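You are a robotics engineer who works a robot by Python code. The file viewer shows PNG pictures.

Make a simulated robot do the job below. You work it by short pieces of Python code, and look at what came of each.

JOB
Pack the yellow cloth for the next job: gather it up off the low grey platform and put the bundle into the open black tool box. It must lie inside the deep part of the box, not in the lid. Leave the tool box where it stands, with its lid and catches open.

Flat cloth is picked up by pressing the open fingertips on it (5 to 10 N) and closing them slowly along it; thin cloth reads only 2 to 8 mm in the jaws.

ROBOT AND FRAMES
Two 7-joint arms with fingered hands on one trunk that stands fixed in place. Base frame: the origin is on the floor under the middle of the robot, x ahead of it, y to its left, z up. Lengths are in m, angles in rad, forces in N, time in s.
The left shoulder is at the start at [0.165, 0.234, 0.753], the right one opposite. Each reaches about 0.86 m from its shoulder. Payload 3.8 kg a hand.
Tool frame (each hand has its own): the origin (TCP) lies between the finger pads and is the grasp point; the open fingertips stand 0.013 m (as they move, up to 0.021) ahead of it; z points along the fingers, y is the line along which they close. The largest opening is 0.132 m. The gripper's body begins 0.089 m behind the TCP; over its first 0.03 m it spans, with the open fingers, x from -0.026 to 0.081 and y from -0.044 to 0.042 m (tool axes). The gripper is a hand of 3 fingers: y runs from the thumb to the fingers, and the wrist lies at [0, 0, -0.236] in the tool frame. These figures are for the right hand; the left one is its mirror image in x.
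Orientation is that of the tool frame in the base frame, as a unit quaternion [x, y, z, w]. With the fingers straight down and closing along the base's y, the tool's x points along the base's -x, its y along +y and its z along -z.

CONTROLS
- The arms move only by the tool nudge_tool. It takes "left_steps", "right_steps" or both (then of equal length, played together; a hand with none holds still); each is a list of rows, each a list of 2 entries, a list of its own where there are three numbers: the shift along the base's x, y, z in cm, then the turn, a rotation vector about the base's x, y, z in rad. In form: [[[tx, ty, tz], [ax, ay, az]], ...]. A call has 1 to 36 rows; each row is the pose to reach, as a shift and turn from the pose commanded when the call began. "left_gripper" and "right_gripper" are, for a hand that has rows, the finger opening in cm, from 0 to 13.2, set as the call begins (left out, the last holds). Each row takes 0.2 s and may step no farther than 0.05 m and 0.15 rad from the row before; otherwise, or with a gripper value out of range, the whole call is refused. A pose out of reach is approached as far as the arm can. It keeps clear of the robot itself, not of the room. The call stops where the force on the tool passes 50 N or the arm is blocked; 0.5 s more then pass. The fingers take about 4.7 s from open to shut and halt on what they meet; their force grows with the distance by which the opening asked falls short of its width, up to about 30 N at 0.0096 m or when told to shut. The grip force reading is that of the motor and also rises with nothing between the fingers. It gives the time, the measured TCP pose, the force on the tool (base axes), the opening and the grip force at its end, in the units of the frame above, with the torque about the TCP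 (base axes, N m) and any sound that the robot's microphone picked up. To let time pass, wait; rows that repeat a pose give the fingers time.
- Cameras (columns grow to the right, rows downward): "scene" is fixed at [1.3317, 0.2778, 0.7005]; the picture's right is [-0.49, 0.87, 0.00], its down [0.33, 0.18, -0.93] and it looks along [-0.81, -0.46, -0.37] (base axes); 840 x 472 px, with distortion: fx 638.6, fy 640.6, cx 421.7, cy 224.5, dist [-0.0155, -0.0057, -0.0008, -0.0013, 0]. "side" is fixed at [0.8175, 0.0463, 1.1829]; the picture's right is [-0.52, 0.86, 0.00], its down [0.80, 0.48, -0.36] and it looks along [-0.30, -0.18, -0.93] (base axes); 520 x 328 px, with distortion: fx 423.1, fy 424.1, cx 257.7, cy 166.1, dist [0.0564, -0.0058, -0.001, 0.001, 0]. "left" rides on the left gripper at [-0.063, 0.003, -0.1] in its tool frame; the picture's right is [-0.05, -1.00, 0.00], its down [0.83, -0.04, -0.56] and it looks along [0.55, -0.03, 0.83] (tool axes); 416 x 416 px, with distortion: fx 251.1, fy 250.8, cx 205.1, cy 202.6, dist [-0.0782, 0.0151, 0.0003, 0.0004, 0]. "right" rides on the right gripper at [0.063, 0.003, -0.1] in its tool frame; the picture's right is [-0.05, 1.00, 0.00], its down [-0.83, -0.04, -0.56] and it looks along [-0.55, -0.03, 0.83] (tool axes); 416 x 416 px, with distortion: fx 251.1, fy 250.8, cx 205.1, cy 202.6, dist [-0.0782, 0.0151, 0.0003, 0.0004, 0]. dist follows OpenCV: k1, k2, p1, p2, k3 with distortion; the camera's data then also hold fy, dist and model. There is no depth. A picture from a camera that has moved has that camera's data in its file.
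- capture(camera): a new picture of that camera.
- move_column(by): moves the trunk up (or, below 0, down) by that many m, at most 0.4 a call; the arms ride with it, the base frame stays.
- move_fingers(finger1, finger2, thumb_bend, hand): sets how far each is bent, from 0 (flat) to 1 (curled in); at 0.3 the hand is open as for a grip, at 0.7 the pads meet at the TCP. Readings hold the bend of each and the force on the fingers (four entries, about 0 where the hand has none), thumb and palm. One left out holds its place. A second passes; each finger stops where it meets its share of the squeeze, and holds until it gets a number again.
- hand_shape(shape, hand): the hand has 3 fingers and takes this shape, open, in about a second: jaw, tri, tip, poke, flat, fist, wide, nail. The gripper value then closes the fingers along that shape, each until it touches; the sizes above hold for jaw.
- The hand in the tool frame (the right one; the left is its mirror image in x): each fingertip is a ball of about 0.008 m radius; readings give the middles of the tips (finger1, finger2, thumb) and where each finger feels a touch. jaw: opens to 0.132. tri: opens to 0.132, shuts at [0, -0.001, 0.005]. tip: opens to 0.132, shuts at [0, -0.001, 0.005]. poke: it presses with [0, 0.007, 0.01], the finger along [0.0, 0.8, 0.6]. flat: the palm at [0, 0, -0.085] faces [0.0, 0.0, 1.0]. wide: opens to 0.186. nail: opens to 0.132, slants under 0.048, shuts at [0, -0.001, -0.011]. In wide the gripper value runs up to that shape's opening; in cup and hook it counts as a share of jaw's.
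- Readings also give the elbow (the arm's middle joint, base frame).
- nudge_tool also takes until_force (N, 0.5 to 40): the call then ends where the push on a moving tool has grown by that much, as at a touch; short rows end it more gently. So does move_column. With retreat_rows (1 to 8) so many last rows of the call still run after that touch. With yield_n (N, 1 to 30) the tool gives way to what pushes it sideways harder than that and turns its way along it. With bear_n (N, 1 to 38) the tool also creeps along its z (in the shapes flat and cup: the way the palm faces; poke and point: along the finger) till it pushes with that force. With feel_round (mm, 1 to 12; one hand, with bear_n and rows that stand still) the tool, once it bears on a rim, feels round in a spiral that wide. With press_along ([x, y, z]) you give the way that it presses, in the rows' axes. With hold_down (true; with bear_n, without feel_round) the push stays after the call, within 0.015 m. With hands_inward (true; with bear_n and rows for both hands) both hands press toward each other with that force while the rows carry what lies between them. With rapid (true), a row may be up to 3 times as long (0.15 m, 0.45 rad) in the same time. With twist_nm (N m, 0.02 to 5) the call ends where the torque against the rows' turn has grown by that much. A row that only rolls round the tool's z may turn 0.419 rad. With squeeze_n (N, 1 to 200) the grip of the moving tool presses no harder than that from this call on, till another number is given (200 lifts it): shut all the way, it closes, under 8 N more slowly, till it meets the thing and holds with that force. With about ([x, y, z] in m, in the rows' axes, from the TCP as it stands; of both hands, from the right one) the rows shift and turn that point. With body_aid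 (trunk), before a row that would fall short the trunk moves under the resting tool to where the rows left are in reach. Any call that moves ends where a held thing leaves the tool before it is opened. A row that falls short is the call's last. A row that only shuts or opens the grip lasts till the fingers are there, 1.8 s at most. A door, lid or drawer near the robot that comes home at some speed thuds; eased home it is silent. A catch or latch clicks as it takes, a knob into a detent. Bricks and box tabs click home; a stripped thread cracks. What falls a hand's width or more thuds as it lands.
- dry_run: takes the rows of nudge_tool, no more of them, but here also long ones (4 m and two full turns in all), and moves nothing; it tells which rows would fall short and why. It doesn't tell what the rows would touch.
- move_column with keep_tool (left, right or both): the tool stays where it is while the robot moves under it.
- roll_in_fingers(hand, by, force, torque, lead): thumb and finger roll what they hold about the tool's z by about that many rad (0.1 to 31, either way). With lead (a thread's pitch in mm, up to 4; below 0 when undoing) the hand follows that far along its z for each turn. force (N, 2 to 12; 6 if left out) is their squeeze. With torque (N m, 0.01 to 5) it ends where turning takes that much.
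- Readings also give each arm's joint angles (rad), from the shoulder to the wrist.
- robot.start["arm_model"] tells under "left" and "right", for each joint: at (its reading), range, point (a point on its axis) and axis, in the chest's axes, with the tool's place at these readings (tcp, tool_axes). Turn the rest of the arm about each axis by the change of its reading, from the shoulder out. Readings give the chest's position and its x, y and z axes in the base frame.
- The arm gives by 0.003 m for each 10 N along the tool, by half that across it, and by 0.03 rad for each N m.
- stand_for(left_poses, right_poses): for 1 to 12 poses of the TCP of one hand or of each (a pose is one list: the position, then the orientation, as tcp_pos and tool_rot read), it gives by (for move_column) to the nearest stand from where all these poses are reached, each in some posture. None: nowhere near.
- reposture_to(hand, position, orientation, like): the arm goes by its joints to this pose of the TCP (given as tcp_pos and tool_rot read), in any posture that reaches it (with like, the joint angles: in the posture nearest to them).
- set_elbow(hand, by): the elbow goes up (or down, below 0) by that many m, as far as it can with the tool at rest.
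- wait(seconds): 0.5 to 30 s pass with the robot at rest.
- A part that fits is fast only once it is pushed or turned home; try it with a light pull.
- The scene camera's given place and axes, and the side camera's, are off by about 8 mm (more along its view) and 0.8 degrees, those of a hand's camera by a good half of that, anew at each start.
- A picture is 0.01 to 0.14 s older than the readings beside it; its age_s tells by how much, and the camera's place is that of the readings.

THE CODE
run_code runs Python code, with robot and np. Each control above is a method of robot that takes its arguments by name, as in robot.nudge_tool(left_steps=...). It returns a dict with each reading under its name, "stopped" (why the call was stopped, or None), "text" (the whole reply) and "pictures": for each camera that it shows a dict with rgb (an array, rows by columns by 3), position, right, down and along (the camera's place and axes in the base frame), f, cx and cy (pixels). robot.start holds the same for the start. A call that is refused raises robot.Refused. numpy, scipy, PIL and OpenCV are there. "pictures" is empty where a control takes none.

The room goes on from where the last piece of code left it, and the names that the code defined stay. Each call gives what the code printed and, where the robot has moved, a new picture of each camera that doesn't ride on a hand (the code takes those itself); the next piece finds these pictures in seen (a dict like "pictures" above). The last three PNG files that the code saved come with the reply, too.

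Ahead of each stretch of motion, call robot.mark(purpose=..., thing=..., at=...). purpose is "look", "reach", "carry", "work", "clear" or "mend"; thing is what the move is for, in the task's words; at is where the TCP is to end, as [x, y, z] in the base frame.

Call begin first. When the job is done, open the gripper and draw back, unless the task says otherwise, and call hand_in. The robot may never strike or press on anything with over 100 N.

Request:
begin()

```text
The code runs in /workdir/runs/start0.
t: 0.0
left_tcp_pos: [0.5293, 0.1146, 0.6113]
left_tool_rot: [0.0, 1.0, 0.0, 0.0]
left_ft_force: [-0.6, 1.0, 0.2]
left_torque: [0.04, -0.01, 0.03]
left_width: 0.1318
left_gripper_force: 0.0
left_shape: jaw
left_bend: [0.3, 0.3, 0.3]
left_finger forces: [0.0, 0.0, 0.0, 0.1, 0.0, 0.1]
left_fingertips: [[-0.0125, 0.0741, 0.0051], [0.0119, 0.0741, 0.0047], [0.0006, -0.0743, 0.0037]]
left_joint angles: [2.04, 0.99, -0.761, 1.958, -1.543, 2.011, -0.169]
left_elbow: [0.4546, 0.3725, 0.7197]
right_tcp_pos: [0.5095, -0.3323, 0.5724]
right_tool_rot: [0.0, 1.0, -0.001, 0.0]
right_ft_force: [-0.8, 1.0, -0.6]
right_torque: [-0.03, 0.0, 0.03]
right_width: 0.1319
right_gripper_force: 0.0
right_shape: jaw
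right_bend: [0.3, 0.3, 0.3]
right_finger forces: [0.0, 0.0, 0.0, 0.0, 0.0, 0.0]
right_fingertips: [[0.0123, 0.0749, 0.0055], [-0.0126, 0.0742, 0.0046], [-0.0003, -0.0751, 0.004]]
right_joint angles: [1.372, 1.6, -0.29, 2.058, 1.658, -1.792, -0.719]
right_elbow: [0.2965, -0.531, 0.7413]
trunk travel left (down, up): [-0.065, 0.417]
chest position: [0.1184, -0.0006, 0.7622]
chest axes: [[0.6896, -0.0001, -0.7242], [0.0002, 1.0, 0.0], [0.7242, -0.0001, 0.6896]]
at 0 s; pictures: scene, side
```

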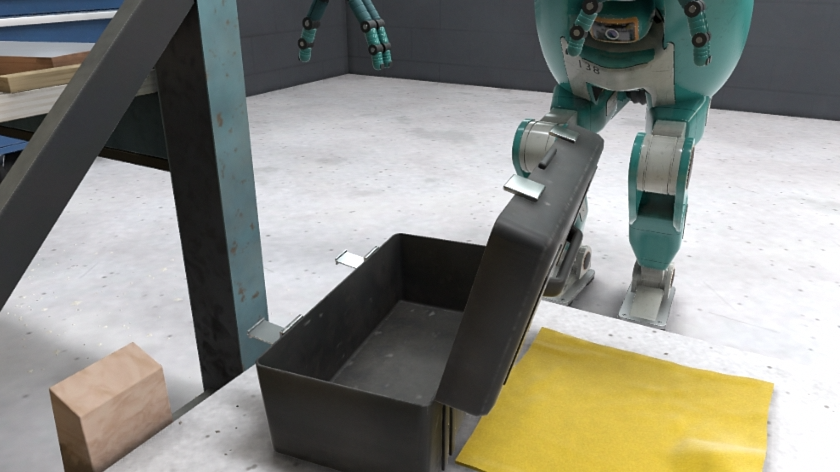

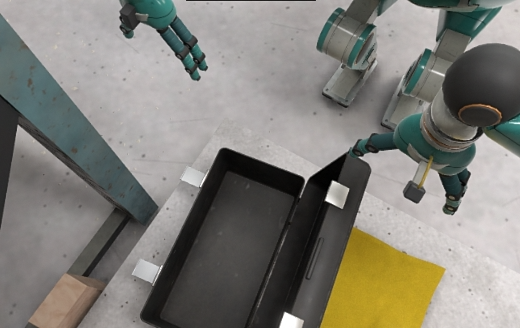

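```python
from PIL import Image
import cv2
print(robot.start.keys())
P={}
for c in ['scene','side','left','right']:
    r=robot.capture(camera=c)
    p=r['pictures'][c]; P[c]=p
    print(c,{k:v for k,v in p.items() if k!='rgb'})
    im=Image.fromarray(p['rgb']); s=2
    im.resize((im.width*s,im.height*s),Image.LANCZOS).save(f'{c}0.png')
print(robot.start['arm_model'])
```

```text
dict_keys(['stopped', 'text', 't', 'left_tcp_pos', 'left_tool_rot', 'left_ft_force', 'left_torque', 'left_width', 'left_gripper_force', 'left_shape', 'left_bend', 'left_finger forces', 'left_fingertips', 'left_joint angles', 'left_elbow', 'right_tcp_pos', 'right_tool_rot', 'right_ft_force', 'right_torque', 'right_width', 'right_gripper_force', 'right_shape', 'right_bend', 'right_finger forces', 'right_fingertips', 'right_joint angles', 'right_elbow', 'trunk travel left (down, up)', 'chest position', 'chest axes', 'pictures', 'arm_model'])
scene {'position': array([1.3317, 0.2778, 0.7005]), 'right': array([-0.4911,  0.8711,  0.    ]), 'down': array([ 0.3262,  0.1839, -0.9272]), 'along': array([-0.8077, -0.4553, -0.3745]), 'f': 638.6, 'cx': 421.7, 'cy': 224.5, 'fy': 640.6, 'dist': array([-0.0155, -0.0057, -0.0008, -0.0013,  0.    ]), 'model': 'radial', 'age_s': 0.109}
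side {'position': array([0.8175, 0.0463, 1.1829]), 'right': array([-0.5179,  0.8555,  0.    ]), 'down': array([ 0.7995,  0.484 , -0.3558]), 'along': array([-0.3044, -0.1843, -0.9346]), 'f': 423.1, 'cx': 257.7, 'cy': 166.1, 'fy': 424.1, 'dist': array([ 0.0564, -0.0058, -0.001 ,  0.001 ,  0.    ]), 'model': 'radial', 'age_s': 0.117}
left {'position': array([0.5935, 0.1175, 0.7112]), 'right': array([ 0.0519, -0.9986,  0.001 ]), 'down': array([-0.8303, -0.0427,  0.5556]), 'along': array([-0.5548, -0.0296, -0.8314]), 'f': 251.1, 'cx': 205.1, 'cy': 202.6, 'fy': 250.8, 'dist': array([-0.0782,  0.0151,  0.0003,  0.0004,  0.    ]), 'model': 'radial', 'age_s': 0.113}
right {'position': array([ 0.446 , -0.3289,  0.674 ]), 'right': array([ 0.0524,  0.9986, -0.0026]), 'down': array([ 0.8309, -0.0421,  0.5548]), 'along': array([ 0.5539, -0.0313, -0.832 ]), 'f': 251.1, 'cx': 205.1, 'cy': 202.6, 'fy': 250.8, 'dist': array([-0.0782,  0.0151,  0.0003,  0.0004,  0.    ]), 'model': 'radial', 'age_s': 0.136}
{'left': {'at': [2.04099, 0.98943, -0.76027, 1.95878, -1.54322, 2.00992, -0.16947], 'range': [[-1.15192, 2.96706], [-0.40143, 2.56563], [-2.56563, 2.56563], [0.03491, 2.51327], [-2.86234, 2.86234], [-2.00713, 2.00713], [-3.00197, 3.00197]], 'point': [[0.02, 0.1739, 0.0], [0.0382, 0.2342, 0.0283], [0.1047, 0.2829, 0.0788], [0.2618, 0.3744, 0.2158], [0.262, 0.2947, 0.2759], [0.2211, 0.1142, 0.3576], [0.2609, 0.1142, 0.3197]], 'axis': [[0.0, -0.9553, -0.2955], [-0.4531, -0.2634, 0.8516], [-0.6878, -0.5044, -0.522], [0.7232, -0.4144, -0.5526], [0.2024, 0.8921, -0.404], [0.68, 0.1688, 0.7135], [-0.7239, 0.0001, 0.6899]], 'slides': [False, False, False, False, False, False, False], 'tcp': [0.3922, 0.1142, 0.1946], 'tool_axes': [[-0.6899, -0.0002, -0.7239], [-0.0001, 1.0, -0.0002], [0.7239, -0.0001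, -0.6899]]}, 'right': {'at': [1.37131, 1.60117, -0.29025, 2.05827, 1.65806, -1.79263, -0.71925], 'range': [[-1.15192, 2.96706], [-0.40143, 2.56563], [-2.56563, 2.56563], [0.03491, 2.51327], [-2.86234, 2.86234], [-2.00713, 2.00713], [-3.00197, 3.00197]], 'point': [[0.02, -0.1739, 0.0], [0.04, -0.2381, 0.0156], [0.0652, -0.3286, 0.0383], [0.1378, -0.5301, 0.1155], [0.1781, -0.48, 0.1918], [0.2356, -0.3315, 0.3166], [0.2754, -0.3315, 0.2787]], 'axis': [[0.0, -0.9553, 0.2955], [-0.1982, -0.2897, -0.9364], [0.2611, -0.9364, 0.2344], [-0.8485, -0.1069, 0.5183], [0.2844, 0.7339, 0.6168], [0.5186, -0.6589, 0.5449], [0.7241, -0.0006, -0.6897]], 'slides': [False, False, False, False, False, False, False], 'tcp': [0.4068, -0.3317, 0.1536], 'tool_axes': [[-0.6897, 0.0001, -0.7241], [0.0005, 1.0, -0.0003], [0.7241, -0.0006, -0.6897]]}}
at 0 s; pictures: side0.png, left0.png, right0.png
```

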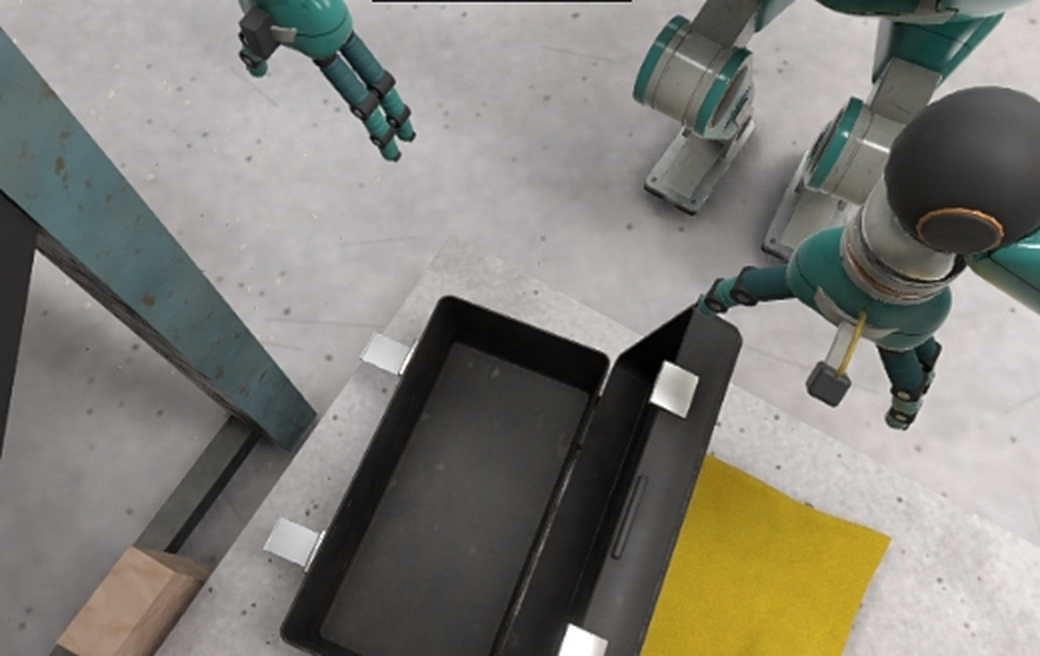

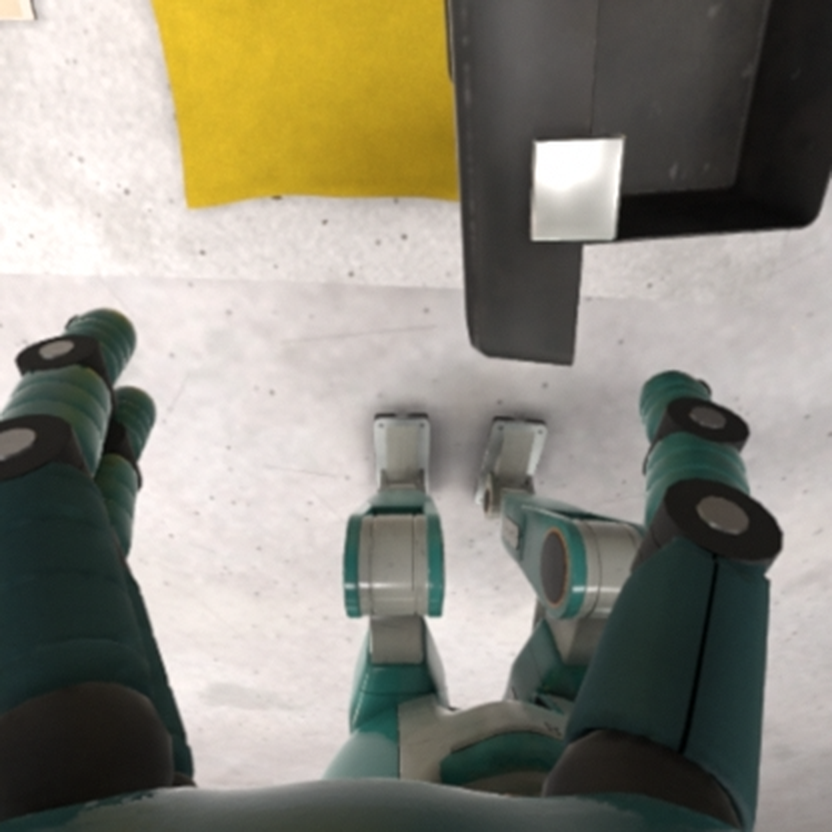

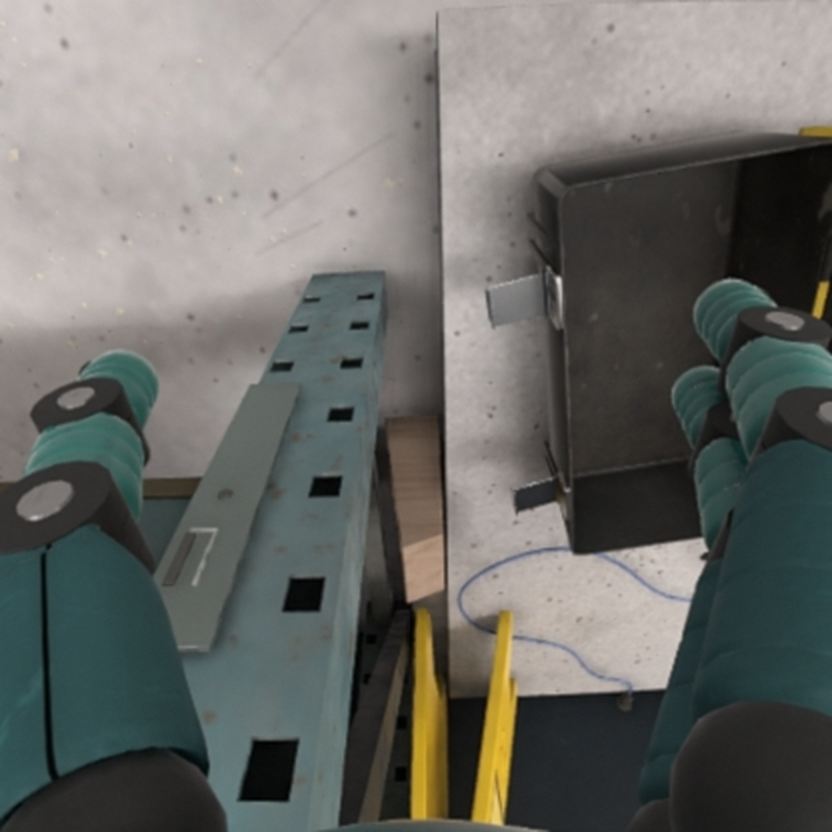

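View /workdir/runs/start0/scene0.png

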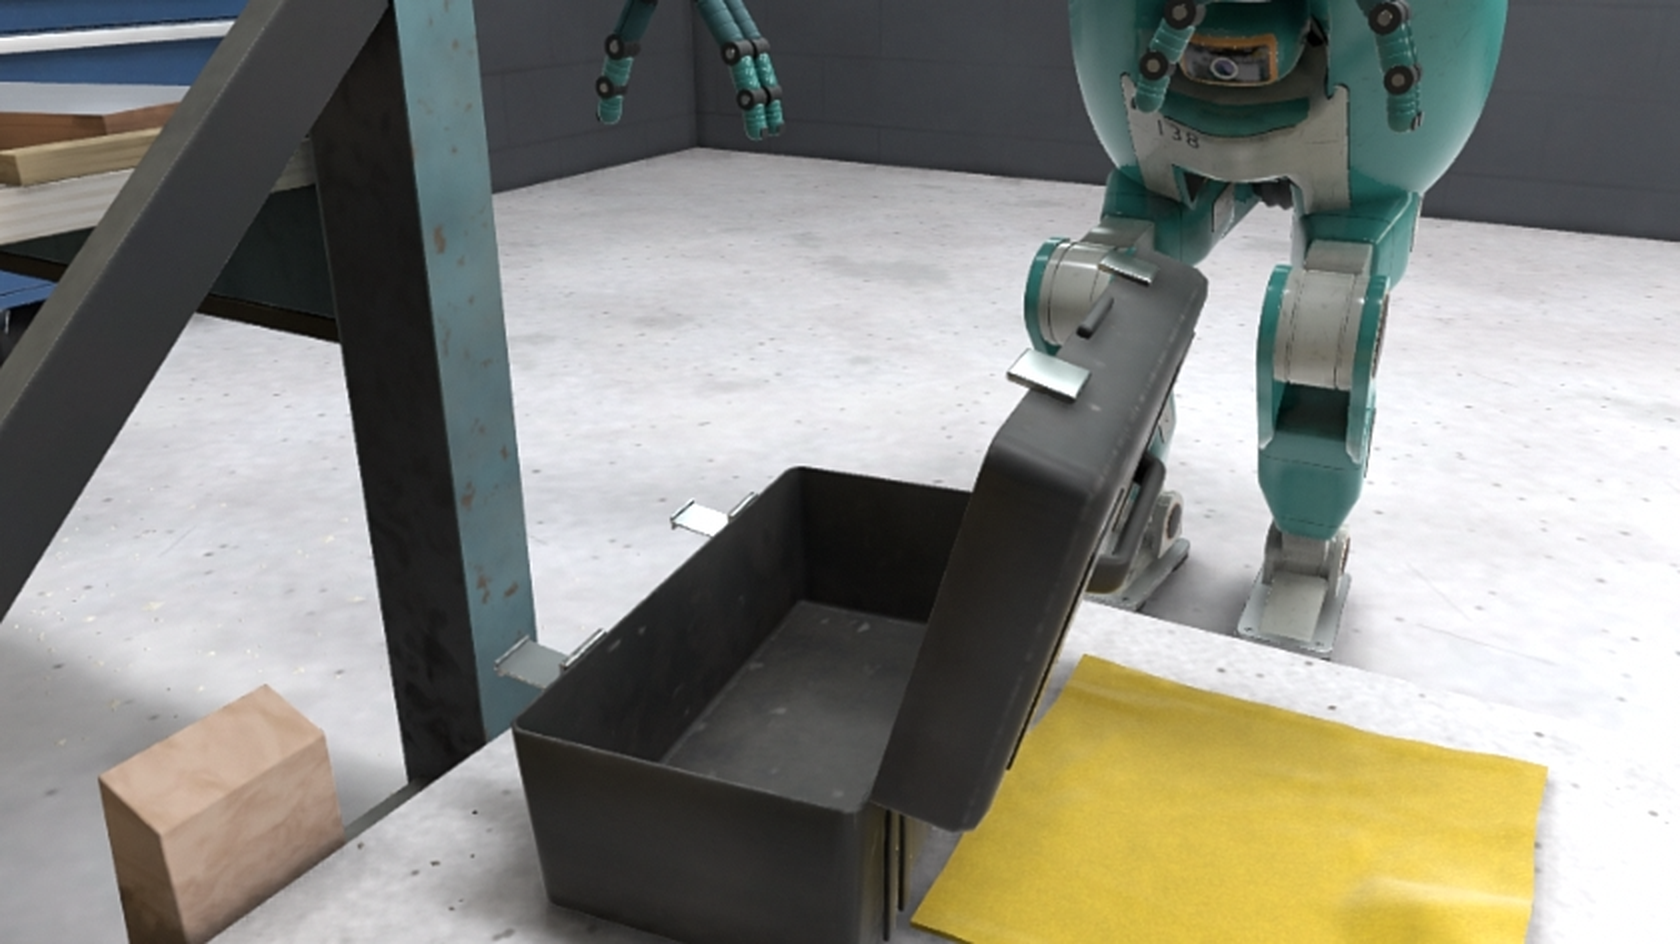

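```python
def ray(p,u,v):
    K=np.array([[p['f'],0,p['cx']],[0,p.get('fy',p['f']),p['cy']],[0,0,1]])
    x,y=cv2.undistortPoints(np.array([[[u,v]]],float),K,np.array(p['dist']))[0,0]
    d=x*p['right']+y*p['down']+p['along']
    return np.array(p['position']),d/np.linalg.norm(d)
def tri(obs,s=2):
    A=np.zeros((3,3));b=np.zeros(3);R=[]
    for p,u,v in obs:
        if isinstance(p,str): p=P[p]
        o,d=ray(p,(u+.5)/s-.5,(v+.5)/s-.5);M=np.eye(3)-np.outer(d,d);A+=M;b+=M@o;R.append((o,M))
    X=np.linalg.solve(A,b)
    return X.round(4),[round(float(np.linalg.norm(M@(X-o))),4) for o,M in R]
def onz(p,u,v,z,s=2):
    if isinstance(p,str): p=P[p]
    o,d=ray(p,(u+.5)/s-.5,(v+.5)/s-.5);return (o+d*(z-o[2])/d[2]).round(4)
def proj(p,X,s=2):
    if isinstance(p,str): p=P[p]
    K=np.array([[p['f'],0,p['cx']],[0,p.get('fy',p['f']),p['cy']],[0,0,1]])
    Rm=np.array([p['right'],p['down'],p['along']]);Y=(np.atleast_2d(X)-p['position'])@Rm.T
    uv=cv2.projectPoints(Y.astype(float),np.zeros(3),np.zeros(3),K,np.array(p['dist']))[0][:,0]
    return (uv+.5)*s-.5
print('cloth NL',tri([('scene',1547,767),('side',890,538),('left',188,208)]))
print('cloth NR',tri([('scene',1085,655),('right',800,130)]))
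print('rim NR',tri([('scene',797,466),('side',443,296),('right',563,187)]))
print('rim FR',tri([('scene',513,727),('side',281,636),('right',573,553)]))
print('lid catch1',tri([('scene',1128,268),('side',675,388),('left',577,188)]))
print('lid catch2',tri([('scene',1048,372),('side',582,650)]))
print('floor NR',tri([('scene',806,600),('side',457,342),('left',737,187)]))
print('catch1',tri([('scene',698,517),('side',385,353),('right',515,300)]))
print('catch2',tri([('scene',530,662),('side',292,542),('right',535,496)]))
print('lid top near corner', tri([('scene',1203,278),('side',741,335),('left',473,350)]))
```

```text
cloth NL (array([0.4778, 0.3424, 0.1808]), [0.0012, 0.007, 0.0061])
cloth NR (array([0.4921, 0.0192, 0.182 ]), [0.0003, 0.0003])
rim NR (array([ 0.523 , -0.2238,  0.2966]), [0.0055, 0.0102, 0.0072])
rim FR (array([ 0.9135, -0.1646,  0.2984]), [0.0053, 0.0065, 0.0054])
lid catch1 (array([0.5659, 0.0509, 0.5064]), [0.0017, 0.0045, 0.0044])
lid catch2 (array([0.7882, 0.0835, 0.5099]), [0.0018, 0.0018])
floor NR (array([ 0.534 , -0.2091,  0.1895]), [0.0011, 0.0087, 0.0087])
catch1 (array([ 0.6141, -0.2508,  0.2811]), [0.007, 0.0085, 0.0069])
catch2 (array([ 0.8381, -0.2153,  0.2828]), [0.0076, 0.0068, 0.0062])
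lid top near corner (array([0.485 , 0.0789, 0.4867]), [0.0015, 0.0051, 0.0057])
at 0 s; pictures: none, as the robot has not moved
```

```python
z=0.18
for n,c,u,v in [('NL','scene',1547,767),('NR','scene',1085,655),('FR','scene',912,922),('Ledge','scene',1530,940),('NL','left',188,208),('NL','side',890,538),('Ledge','left',153,0),('Nedge','left',458,202),('bump','scene',1430,890),('bump','scene',1370,900),('bump','scene',1520,905),('beige','left',33,20)]:
    print(n,c,onz(c,u,v,z))
z=0.298
for n,c,u,v in [('rimFL','scene',858,812),('rimFR','scene',513,727),('rimNR','scene',797,466),('rimNL','side',610,357),('rimNR','side',443,296),('rimFR','side',281,636),('rimL','side',497,650),('rimNR','left',822,222),('rimNR','right',563,187),('rimFR','right',573,553)]:
    print(n,c,onz(c,u,v,z))
z=0.50
for n,c,u,v in [('lid','left',573,365),('lid','left',473,350),('lid','left',598,0),('lid','left',447,0),('lid','side',697,305),('lid','side',741,335),('lid','side',645,650)]:
    print(n,c,onz(c,u,v,z))
def crop(p,box,s,name,gain=1):
    a=p['rgb'].astype(float)
    a=(255*(a/255)**(1/gain)).astype(np.uint8)
    im=Image.fromarray(a).crop(box);im.resize((im.width*s,im.height*s),Image.LANCZOS).save(name)
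crop(P['scene'],(420,100,800,472),3,'c1.png',1.3)
```

```text
NL scene [0.4744 0.3419 0.18  ]
NR scene [0.4884 0.0184 0.18  ]
FR scene [0.8143 0.0308 0.18  ]
Ledge scene [0.6588 0.341  0.18  ]
NL left [0.472  0.3402 0.18  ]
NL side [0.484  0.3455 0.18  ]
Ledge left [0.6487 0.3427 0.18  ]
Nedge left [0.4893 0.0637 0.18  ]
bump scene [0.6422 0.2865 0.18  ]
bump scene [0.6683 0.2567 0.18  ]
bump scene [0.6305 0.3342 0.18  ]
beige left [0.6332 0.4546 0.18  ]
rimFL scene [0.8766 0.0293 0.298 ]
rimFR scene [ 0.9055 -0.1705  0.298 ]
rimNR scene [ 0.5136 -0.2273  0.298 ]
rimNL side [ 0.5    -0.0243  0.298 ]
rimNR side [ 0.5341 -0.2222  0.298 ]
rimFR side [ 0.9187 -0.1607  0.298 ]
rimL side [0.8211 0.0268 0.298 ]
rimNR left [ 0.5198 -0.2302  0.298 ]
rimNR right [ 0.5155 -0.2255  0.298 ]
rimFR right [ 0.907  -0.1692  0.298 ]
lid left [0.4803 0.0328 0.5   ]
lid left [0.4857 0.0823 0.5   ]
lid left [0.6224 0.0549 0.5   ]
lid left [0.6187 0.1063 0.5   ]
lid side [0.4913 0.0333 0.5   ]
lid side [0.4968 0.0781 0.5   ]
lid side [0.7625 0.1261 0.5   ]
at 0 s; pictures: c1.png
```

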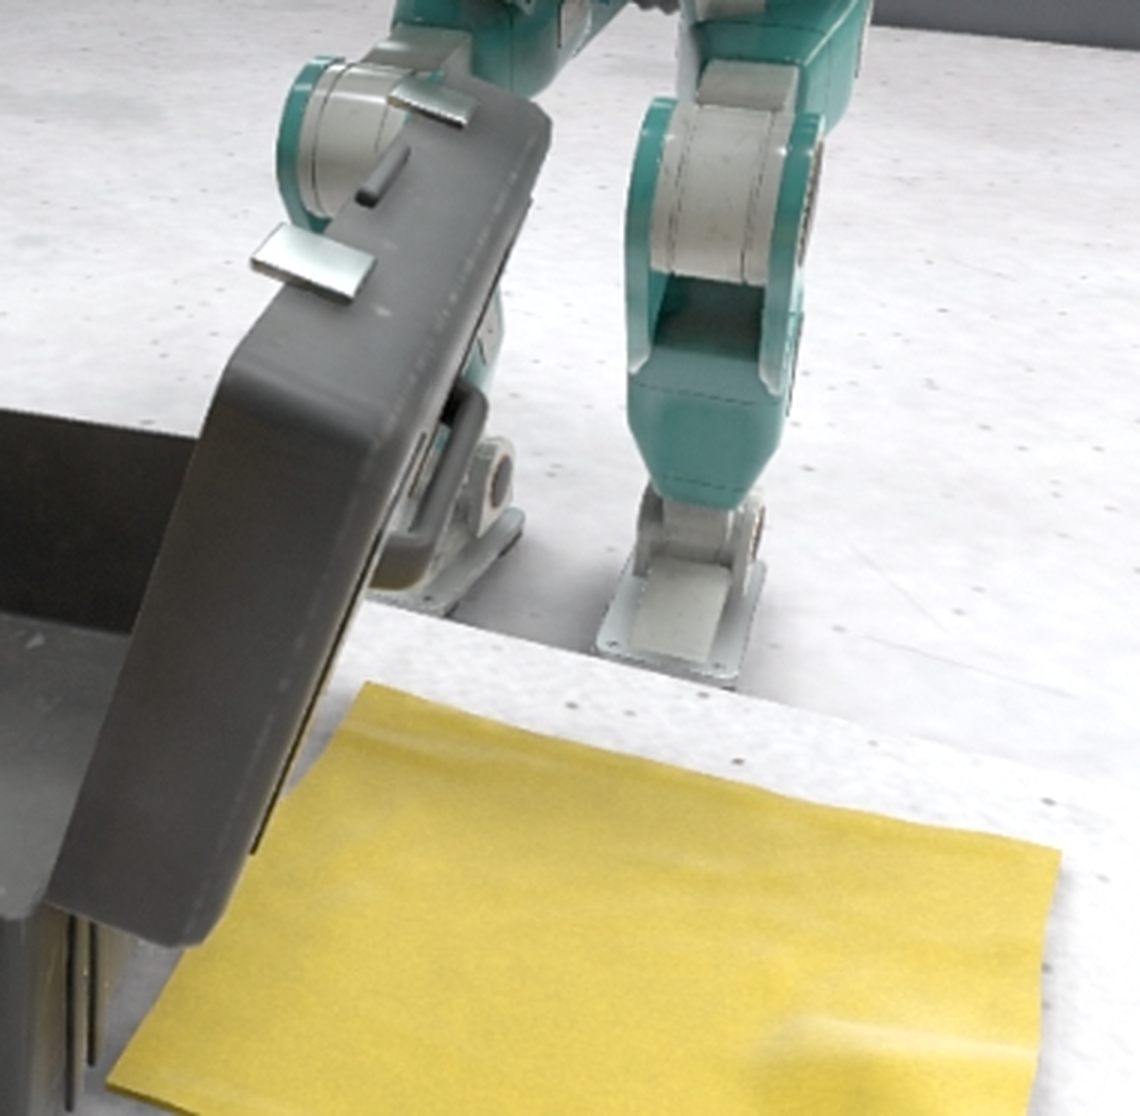

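```python
from scipy.spatial.transform import Rotation as Rot
print('handle',tri([('scene',1165,470),('left',449,72)]))
print('lid far top', onz('scene',1090,490,0.487), onz('scene',995,445,0.503))
p0=np.array(robot.start['left_tcp_pos'])
def rows_abs(pts,p0,rots=None):
    if rots is None: rots=[[0,0,0]]*len(pts)
    return [[[float(x) for x in (np.array(p)-p0)*100],[float(a) for a in r]] for p,r in zip(pts,rots)]
pts=[(0.63,0.24,0.55),(0.645,0.24,0.35),(0.645,0.2,0.19),(0.645,0.24,0.45),(0.645,0.24,0.6),(0.645,0.24,0.7),(0.645,0.24,0.79),(0.66,-0.1,0.79),(0.66,-0.1,0.6),(0.66,-0.1,0.45),(0.66,-0.1,0.35),(0.66,-0.1,0.28)]
r=robot.dry_run(left_steps=rows_abs(pts,p0));print(r)
```

```text
handle (array([0.5995, 0.0953, 0.3927]), [0.0016, 0.0016])
lid far top [0.8601 0.129  0.487 ] [0.8705 0.0901 0.503 ]
{'stopped': None, 'text': 'left hand would fall short: row 8, 9, 12 (row 8: joint 6 at its end (1 is at the shoulder); short by 0.055 m and 0.0 rad; the last pose is in reach with the trunk moved by -0.05 m; with body_aid the robot looks for a place from which the rows are in reach)\nleft fingertips at the last pose, as now bent (base frame): [[0.672, -0.026, 0.275], [0.648, -0.026, 0.275], [0.66, -0.175, 0.276]]', 'left hand would fall short': 'row 8, 9, 12 (row 8: joint 6 at its end (1 is at the shoulder); short by 0.055 m and 0.0 rad; the last pose is in reach with the trunk moved by -0.05 m; with body_aid the robot looks for a place from which the rows are in reach)', 'left fingertips at the last pose, as now bent (base frame)': [[0.672, -0.026, 0.275], [0.648, -0.026, 0.275], [0.66, -0.175, 0.276]], 'pictures': {}}
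at 0 s; pictures: scene, side
```

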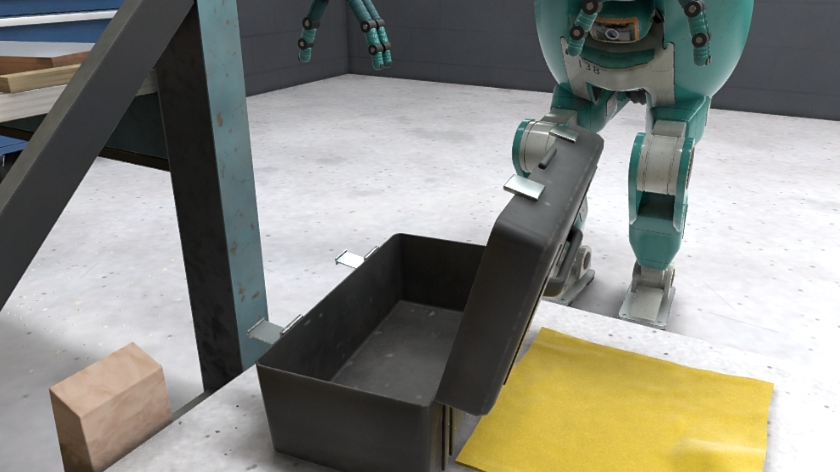

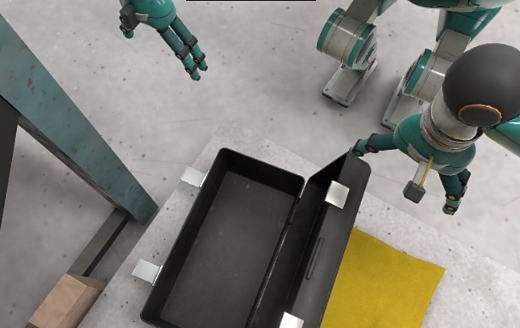

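```python
for tilt in (0.3,0.5):
    pts=[(0.63,0.24,0.55),(0.645,0.24,0.35),(0.645,0.2,0.19),(0.645,0.25,0.45),(0.645,0.25,0.6),(0.645,0.25,0.7),(0.645,0.22,0.79),(0.68,-0.1,0.79),(0.68,-0.1,0.6),(0.68,-0.1,0.45),(0.68,-0.1,0.35),(0.68,-0.1,0.26)]
    t=[0,0,0,0,tilt/2,tilt,tilt,tilt,tilt,tilt,tilt,tilt]
    r=robot.dry_run(left_steps=rows_abs(pts,p0,[[0,-a,0] for a in t]));print(tilt,r['text'])
M=robot.start['arm_model']['left']
def fk(q,st=robot.start):
    pts=[np.array(p) for p in M['point']]+[np.array(M['tcp'])];ax=[np.array(a)/np.linalg.norm(a) for a in M['axis']];T=np.array(M['tool_axes'])
    for i in range(7):
        R=Rot.from_rotvec(ax[i]*(q[i]-M['at'][i]))
        for j in range(i+1,8): pts[j]=pts[i]+R.apply(pts[j]-pts[i])
        for j in range(i+1,7): ax[j]=R.apply(ax[j])
        T=R.apply(T)
    C=np.array(st['chest axes']);c=np.array(st['chest position'])
    return np.array(pts)@C+c,T@C
print(fk(robot.start['left_joint angles']))
```

```text
0.3 every row is in reach
left fingertips at the last pose, as now bent (base frame): [[0.693, -0.026, 0.259], [0.67, -0.026, 0.252], [0.681, -0.175, 0.256]]
0.5 every row is in reach
left fingertips at the last pose, as now bent (base frame): [[0.693, -0.026, 0.261], [0.672, -0.026, 0.25], [0.682, -0.175, 0.256]]
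(array([[0.13222678, 0.173298  , 0.747716  ],
       [0.16527824, 0.23359868, 0.75403277],
       [0.24767261, 0.28235175, 0.74065149],
       [0.45516295, 0.37397103, 0.72120559],
       [0.49897652, 0.2942847 , 0.76236646],
       [0.53027034, 0.113742  , 0.84811217],
       [0.53016664, 0.11384957, 0.79315338],
       [0.5297751 , 0.11420448, 0.61179772]]), array([[-0.99999948, -0.00176492,  0.00228781],
       [-0.00171576,  0.99999666,  0.00189874],
       [-0.002291  ,  0.00185678, -0.99999916]]))
at 0 s; pictures: scene, side
```

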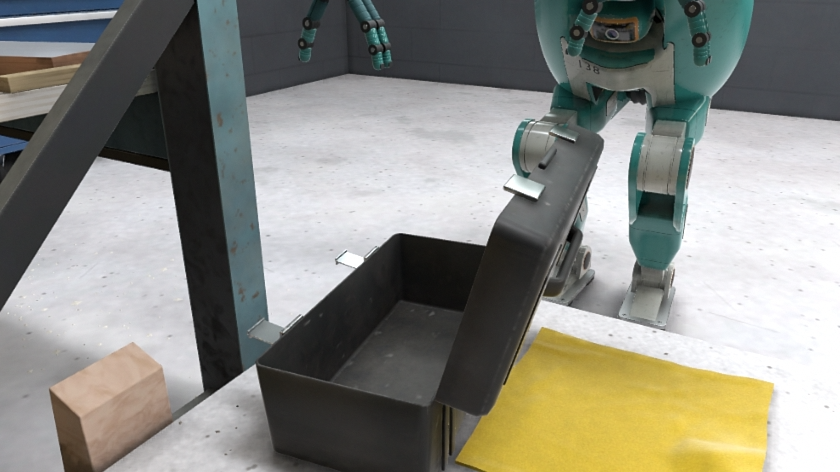

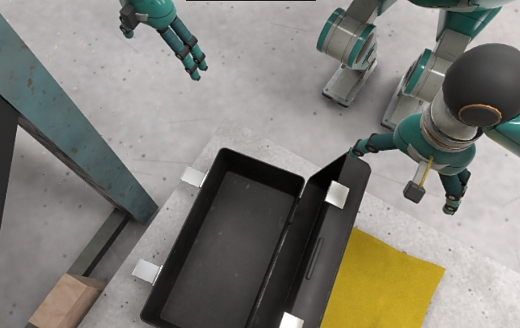

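```python
from scipy.interpolate import PchipInterpolator, CubicSpline
R0=Rot.from_quat([0,1,0,0])
cmd={'p':p0.copy(),'r':np.zeros(3)}   # commanded pose; r = rotvec relative to fingers-down
def path(wps,rots=None,step=0.035,ease=True):
    W=np.vstack([cmd['p']]+[np.array(w,float) for w in wps])
    Rv=np.vstack([cmd['r']]+([cmd['r']]*len(wps) if rots is None else [np.array(r,float) for r in rots]))
    s=np.r_[0,np.cumsum(np.linalg.norm(np.diff(W,axis=0),axis=1)+1e-6)]
    n=int(np.ceil(s[-1]/step*(1.2 if ease else 1)))
    v=np.ones(n)
    if ease and n>=6: v[:2]=[.4,.75];v[-3:]=[.8,.55,.3]
    u=np.cumsum(v)/v.sum()*s[-1]
    return PchipInterpolator(s,W)(u),PchipInterpolator(s,Rv)(u)
def mkrows(pts,rv):
    Rc=Rot.from_rotvec(cmd['r'])
    return rows_abs(pts,cmd['p'],[(Rot.from_rotvec(r)*Rc.inv()).as_rotvec() for r in rv])
def show(r):
    for k in r:
        if k not in('text','pictures') and not k.startswith('right'): print(k,r[k])
def go(wps,rots=None,step=0.035,**kw):
    pts,rv=path(wps,rots,step)
    r=robot.nudge_tool(left_steps=mkrows(pts,rv),**kw)
    cmd['p']=pts[-1].copy();cmd['r']=rv[-1].copy()
    if r['stopped']:
        cmd['p']=np.array(r['left_tcp_pos']);cmd['r']=(Rot.from_quat(r['left_tool_rot'])*R0.inv()).as_rotvec()
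    show(r);return r
def snap(c,name=None,s=2):
    p=robot.capture(camera=c)['pictures'][c]
    im=Image.fromarray(p['rgb']);im.resize((im.width*s,im.height*s),Image.LANCZOS).save(name or c+'.png');return p
wps=[(0.585,0.205,0.565),(0.625,0.235,0.48),(0.643,0.228,0.37),(0.645,0.2,0.28),(0.645,0.193,0.22)]
print(robot.dry_run(left_steps=mkrows(*path(wps)))['text'])
robot.mark(purpose='reach',thing='yellow cloth',at=[0.645,0.193,0.193])
r=go(wps)
L1=snap('left')
```

```text
every row is in reach
left fingertips at the last pose, as now bent (base frame): [[0.657, 0.267, 0.215], [0.633, 0.267, 0.215], [0.645, 0.118, 0.216]]
stopped None
t 3.8
left_tcp_pos [0.6449, 0.193, 0.2196]
left_tool_rot [0.0, 1.0, 0.0, 0.0]
left_ft_force [-1.2, 0.4, 0.5]
left_torque [0.0, 0.0, -0.02]
left_width 0.1318
left_gripper_force 0.0
left_shape jaw
left_bend [0.3, 0.3, 0.3]
left_finger forces [0.1, 0.1, 0.1, 0.0, 0.1, 0.0]
left_fingertips [[-0.0125, 0.0741, 0.0051], [0.0119, 0.0741, 0.0047], [0.0006, -0.0743, 0.0037]]
left_joint angles [1.681, 0.785, -1.215, 1.054, -1.927, 1.154, -0.876]
left_elbow [0.4212, 0.3409, 0.5859]
left joints allow a turn about the tool's z of [2.094, -4.014]
trunk travel left (down, up) [-0.065, 0.417]
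chest position [0.1183, -0.0011, 0.7597]
chest axes [[0.6891, 0.0, -0.7246], [0.0, 1.0, 0.0], [0.7246, 0.0, 0.6891]]
at 4 s; pictures: scene, side, left.png
```

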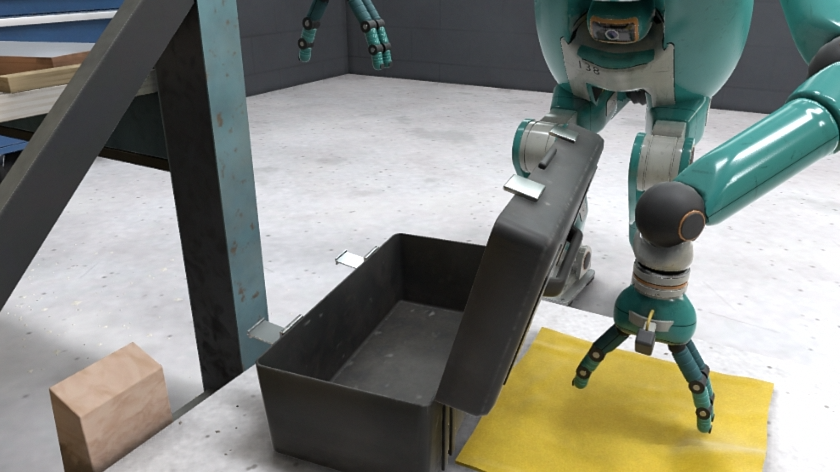

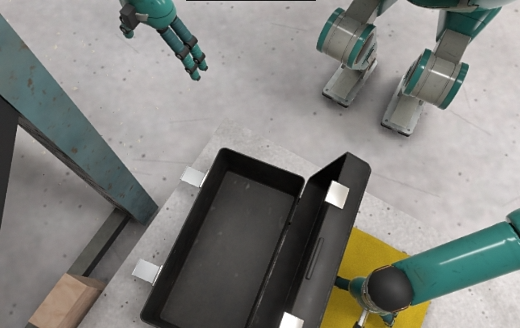

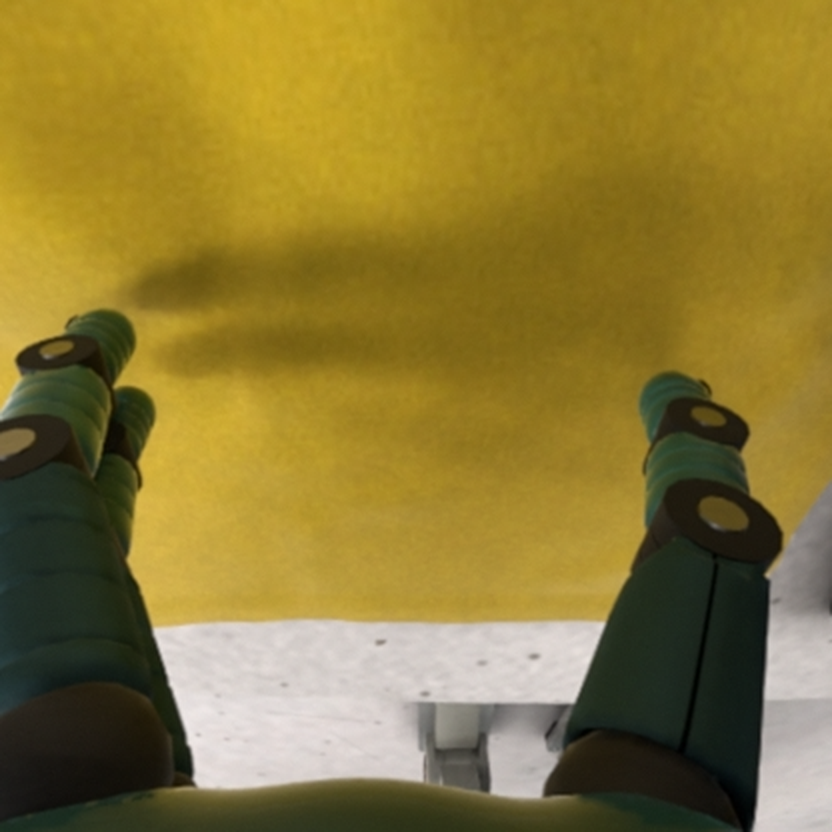

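```python
robot.mark(purpose='reach',thing='yellow cloth',at=[0.645,0.193,0.192])
r=robot.nudge_tool(left_steps=[[[0,0,-0.3*i],[0,0,0]] for i in range(1,17)],until_force=4)
show(r)
```

```text
stopped stopped in row 10 (left hand): the force on the tool changed by as much as was asked; the commanded pose now lies on the row's line, as far along as the tool got
t 6.3
left_tcp_pos [0.6459, 0.1929, 0.1958]
left_tool_rot [0.0, 1.0, 0.0, 0.0]
left_ft_force [0.1, 0.5, 1.5]
left_torque [0.01, -0.01, 0.04]
left_width 0.1319
left_gripper_force 0.1
left_shape jaw
left_bend [0.3, 0.3, 0.3]
left_finger forces [0.0, 0.0, 0.0, 0.0, 0.1, 0.0]
left_fingertips [[-0.0125, 0.0741, 0.0051], [0.0119, 0.0741, 0.0047], [-0.0001, -0.0756, 0.004]]
left_joint angles [1.667, 0.73, -1.222, 0.955, -1.929, 1.108, -0.918]
left_elbow [0.4206, 0.3305, 0.5753]
left joints allow a turn about the tool's z of [2.094, -4.189]
trunk travel left (down, up) [-0.064, 0.418]
chest position [0.1182, -0.0011, 0.7597]
chest axes [[0.6893, 0.0, -0.7245], [0.0, 1.0, 0.0], [0.7245, 0.0, 0.6893]]
stopped in row 10 (left hand) the force on the tool changed by as much as was asked; the commanded pose now lies on the row's line, as far along as the tool got
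at 6 s; pictures: scene, side
```

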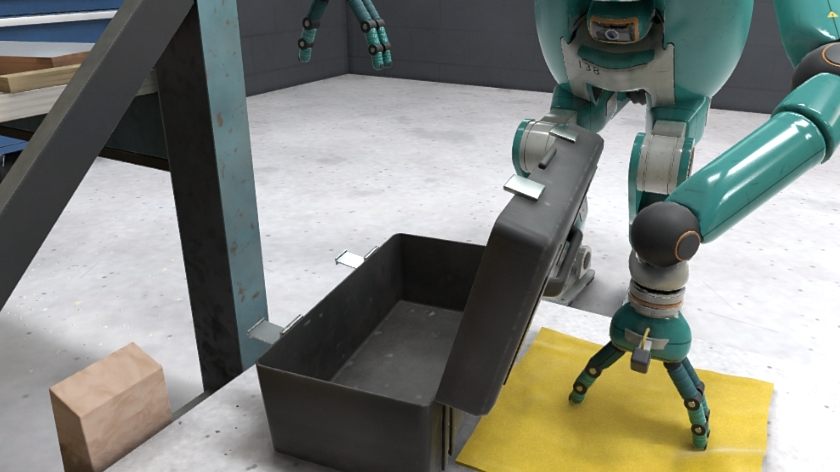

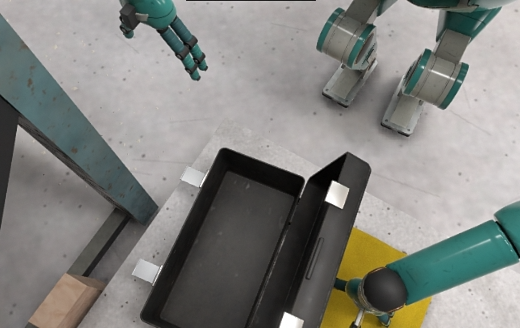

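```python
robot.mark(purpose='work',thing='yellow cloth',at=[0.645,0.193,0.195])
Z=[[0,0,0],[0,0,0]]
r=robot.nudge_tool(left_steps=[Z]*2,bear_n=7)
print(r['left_tcp_pos'],r['left_ft_force'],r['stopped'])
r=robot.nudge_tool(left_steps=[Z]*25,bear_n=7,left_gripper=0)
show(r)
L2=snap('left')
```

```text
[0.6462, 0.1926, 0.1954] [-1.6, -0.4, 7.1] None
stopped None
t 17.2
left_tcp_pos [0.6462, 0.1937, 0.1947]
left_tool_rot [0.0, 1.0, 0.0, 0.001]
left_ft_force [-0.7, 1.2, 6.9]
left_mean force [-0.21, 0.92, 7.06]
left_torque [0.03, 0.0, 0.0]
left_width 0.0071
left_gripper_force 30.2
left_shape jaw
left_bend [0.71, 0.71, 0.66]
left_finger forces [0.0, 0.1, 0.0, 0.0, 0.0, 0.0]
left_fingertips [[-0.0119, 0.0058, 0.0054], [0.0126, 0.0058, 0.004], [-0.0001, -0.0145, 0.0035]]
left_joint angles [1.667, 0.728, -1.222, 0.949, -1.929, 1.107, -0.922]
left_elbow [0.4206, 0.3295, 0.5767]
left joints allow a turn about the tool's z of [2.094, -4.189]
trunk travel left (down, up) [-0.064, 0.418]
chest position [0.1179, -0.0012, 0.7597]
chest axes [[0.6895, 0.0001, -0.7242], [0.0, 1.0, 0.0001], [0.7242, -0.0001, 0.6895]]
at 17 s; pictures: scene, side, left.png
```

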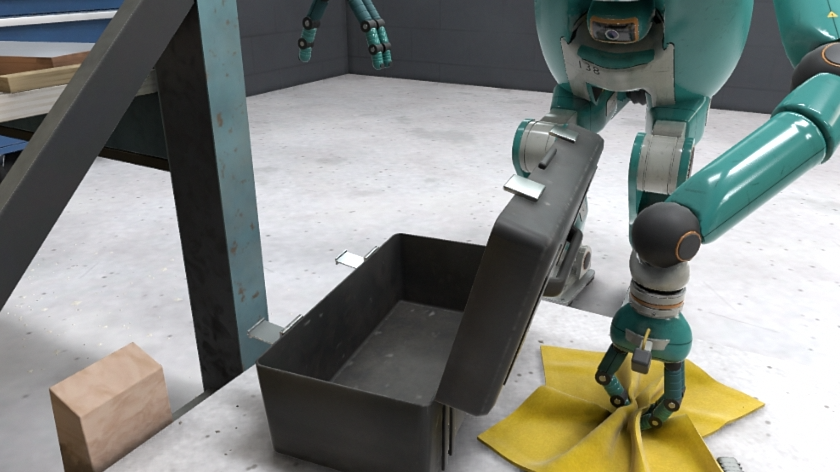

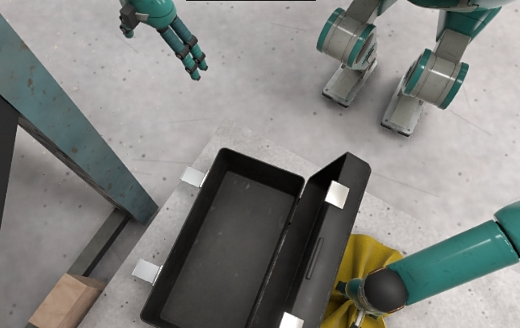

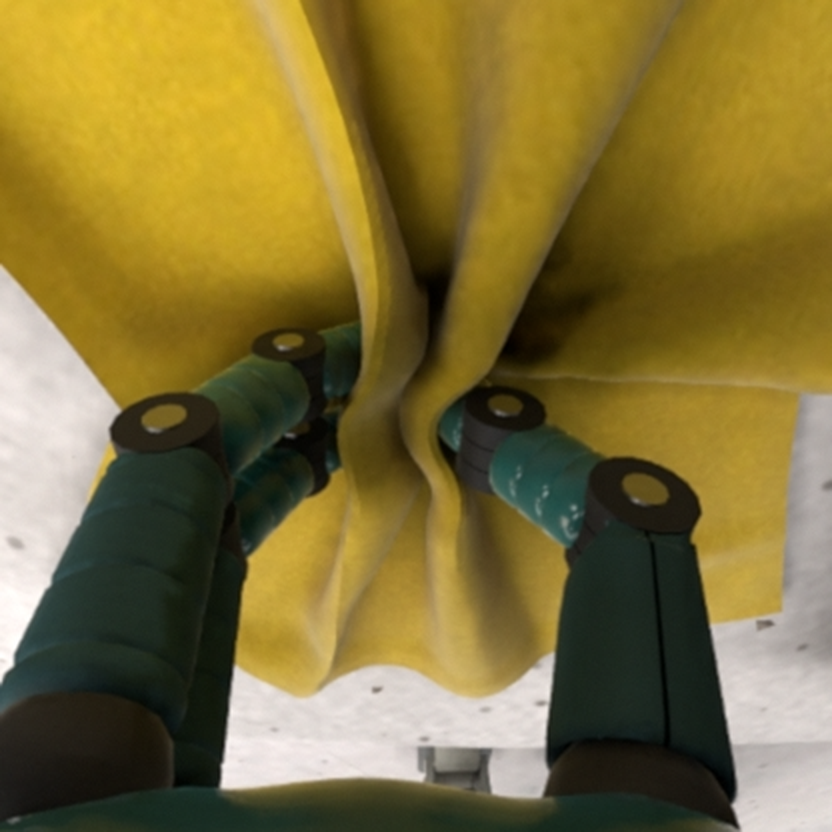

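```python
S=robot.capture(camera='scene')['pictures']['scene']
crop(S,(640,372,800,472),7,'c1.png')
print(onz(S,728,462,0.19,s=1),onz(S,735,471,0.19,s=1))
D=robot.capture(camera='side')['pictures']['side']
crop(D,(320,220,470,328),7,'c2.png')
```

```text
[0.6783 0.3028 0.19  ] [0.6895 0.311  0.19  ]
at 17 s; pictures: c1.png, c2.png
```

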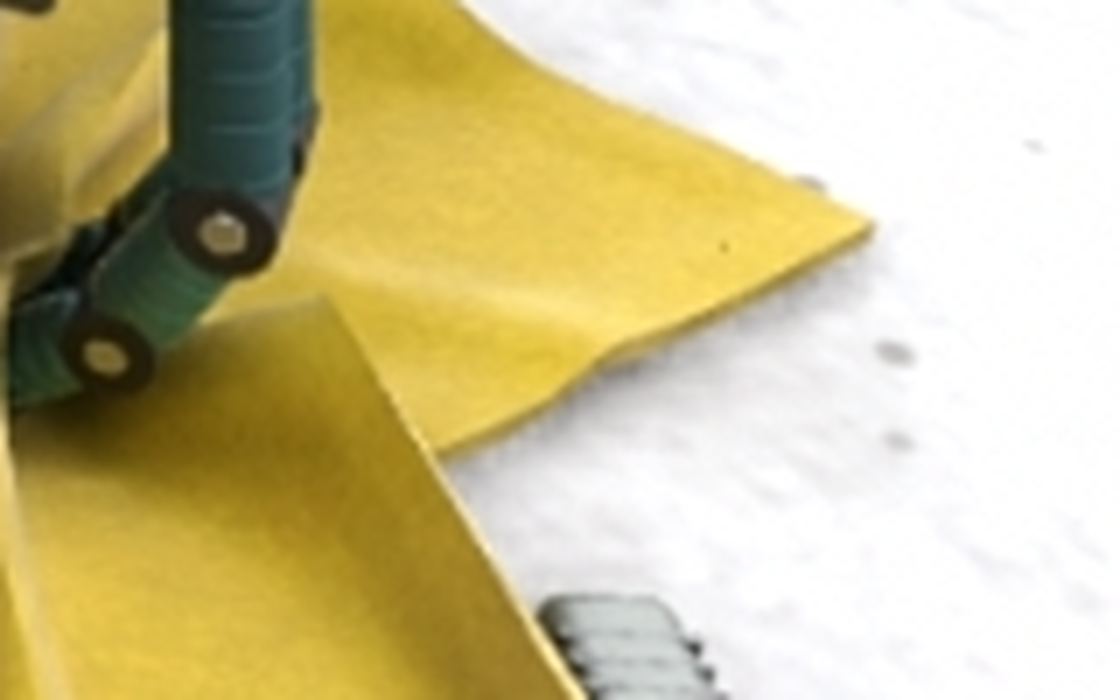

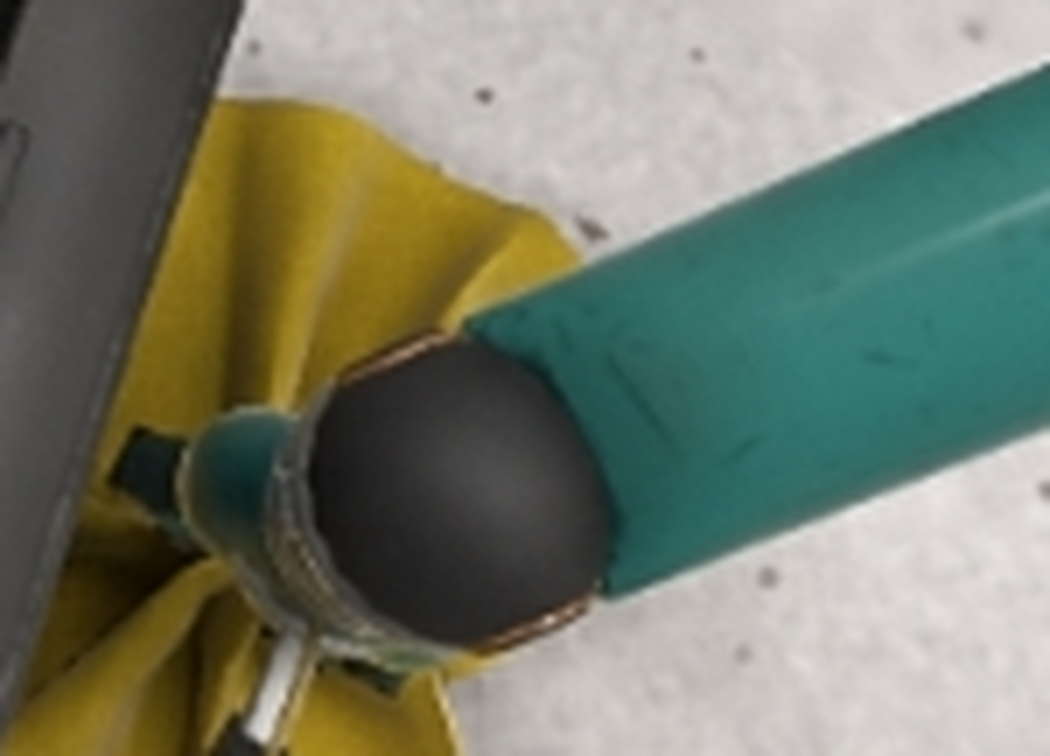

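```python
cmd['p']=np.array([0.646,0.1935,0.194]);cmd['r']=np.zeros(3)
robot.mark(purpose='carry',thing='yellow cloth',at=[0.64,0.255,0.57])
r=go([(0.646,0.194,0.28),(0.645,0.198,0.40),(0.642,0.24,0.49),(0.64,0.255,0.57)],[[0,0,0],[0,0,0],[0,-0.03,0],[0,-0.1,0]],step=0.022)
L3=snap('left');S3=snap('scene');D3=snap('side')
```

```text
stopped None
t 22.1
left_tcp_pos [0.6386, 0.2553, 0.5678]
left_tool_rot [-0.001, 0.999, -0.001, 0.048]
left_ft_force [0.0, -0.6, -1.1]
left_torque [0.05, 0.0, -0.02]
left_width 0.0068
left_gripper_force 29.8
left_shape jaw
left_bend [0.71, 0.71, 0.66]
left_finger forces [0.0, 0.0, 0.0, 0.0, 0.0, 0.1]
left_fingertips [[-0.0119, 0.0058, 0.0054], [0.0126, 0.0058, 0.004], [-0.0001, -0.0145, 0.0035]]
left_joint angles [2.016, 1.318, -0.953, 1.695, -1.639, 1.689, -0.728]
left_elbow [0.3992, 0.4537, 0.7511]
left joints allow a turn about the tool's z of [2.269, -3.665]
trunk travel left (down, up) [-0.064, 0.418]
chest position [0.1183, -0.0011, 0.7596]
chest axes [[0.6891, 0.0, -0.7246], [0.0, 1.0, 0.0], [0.7246, 0.0, 0.6891]]
at 24 s; pictures: scene, side, left.png, scene.png, side.png
```

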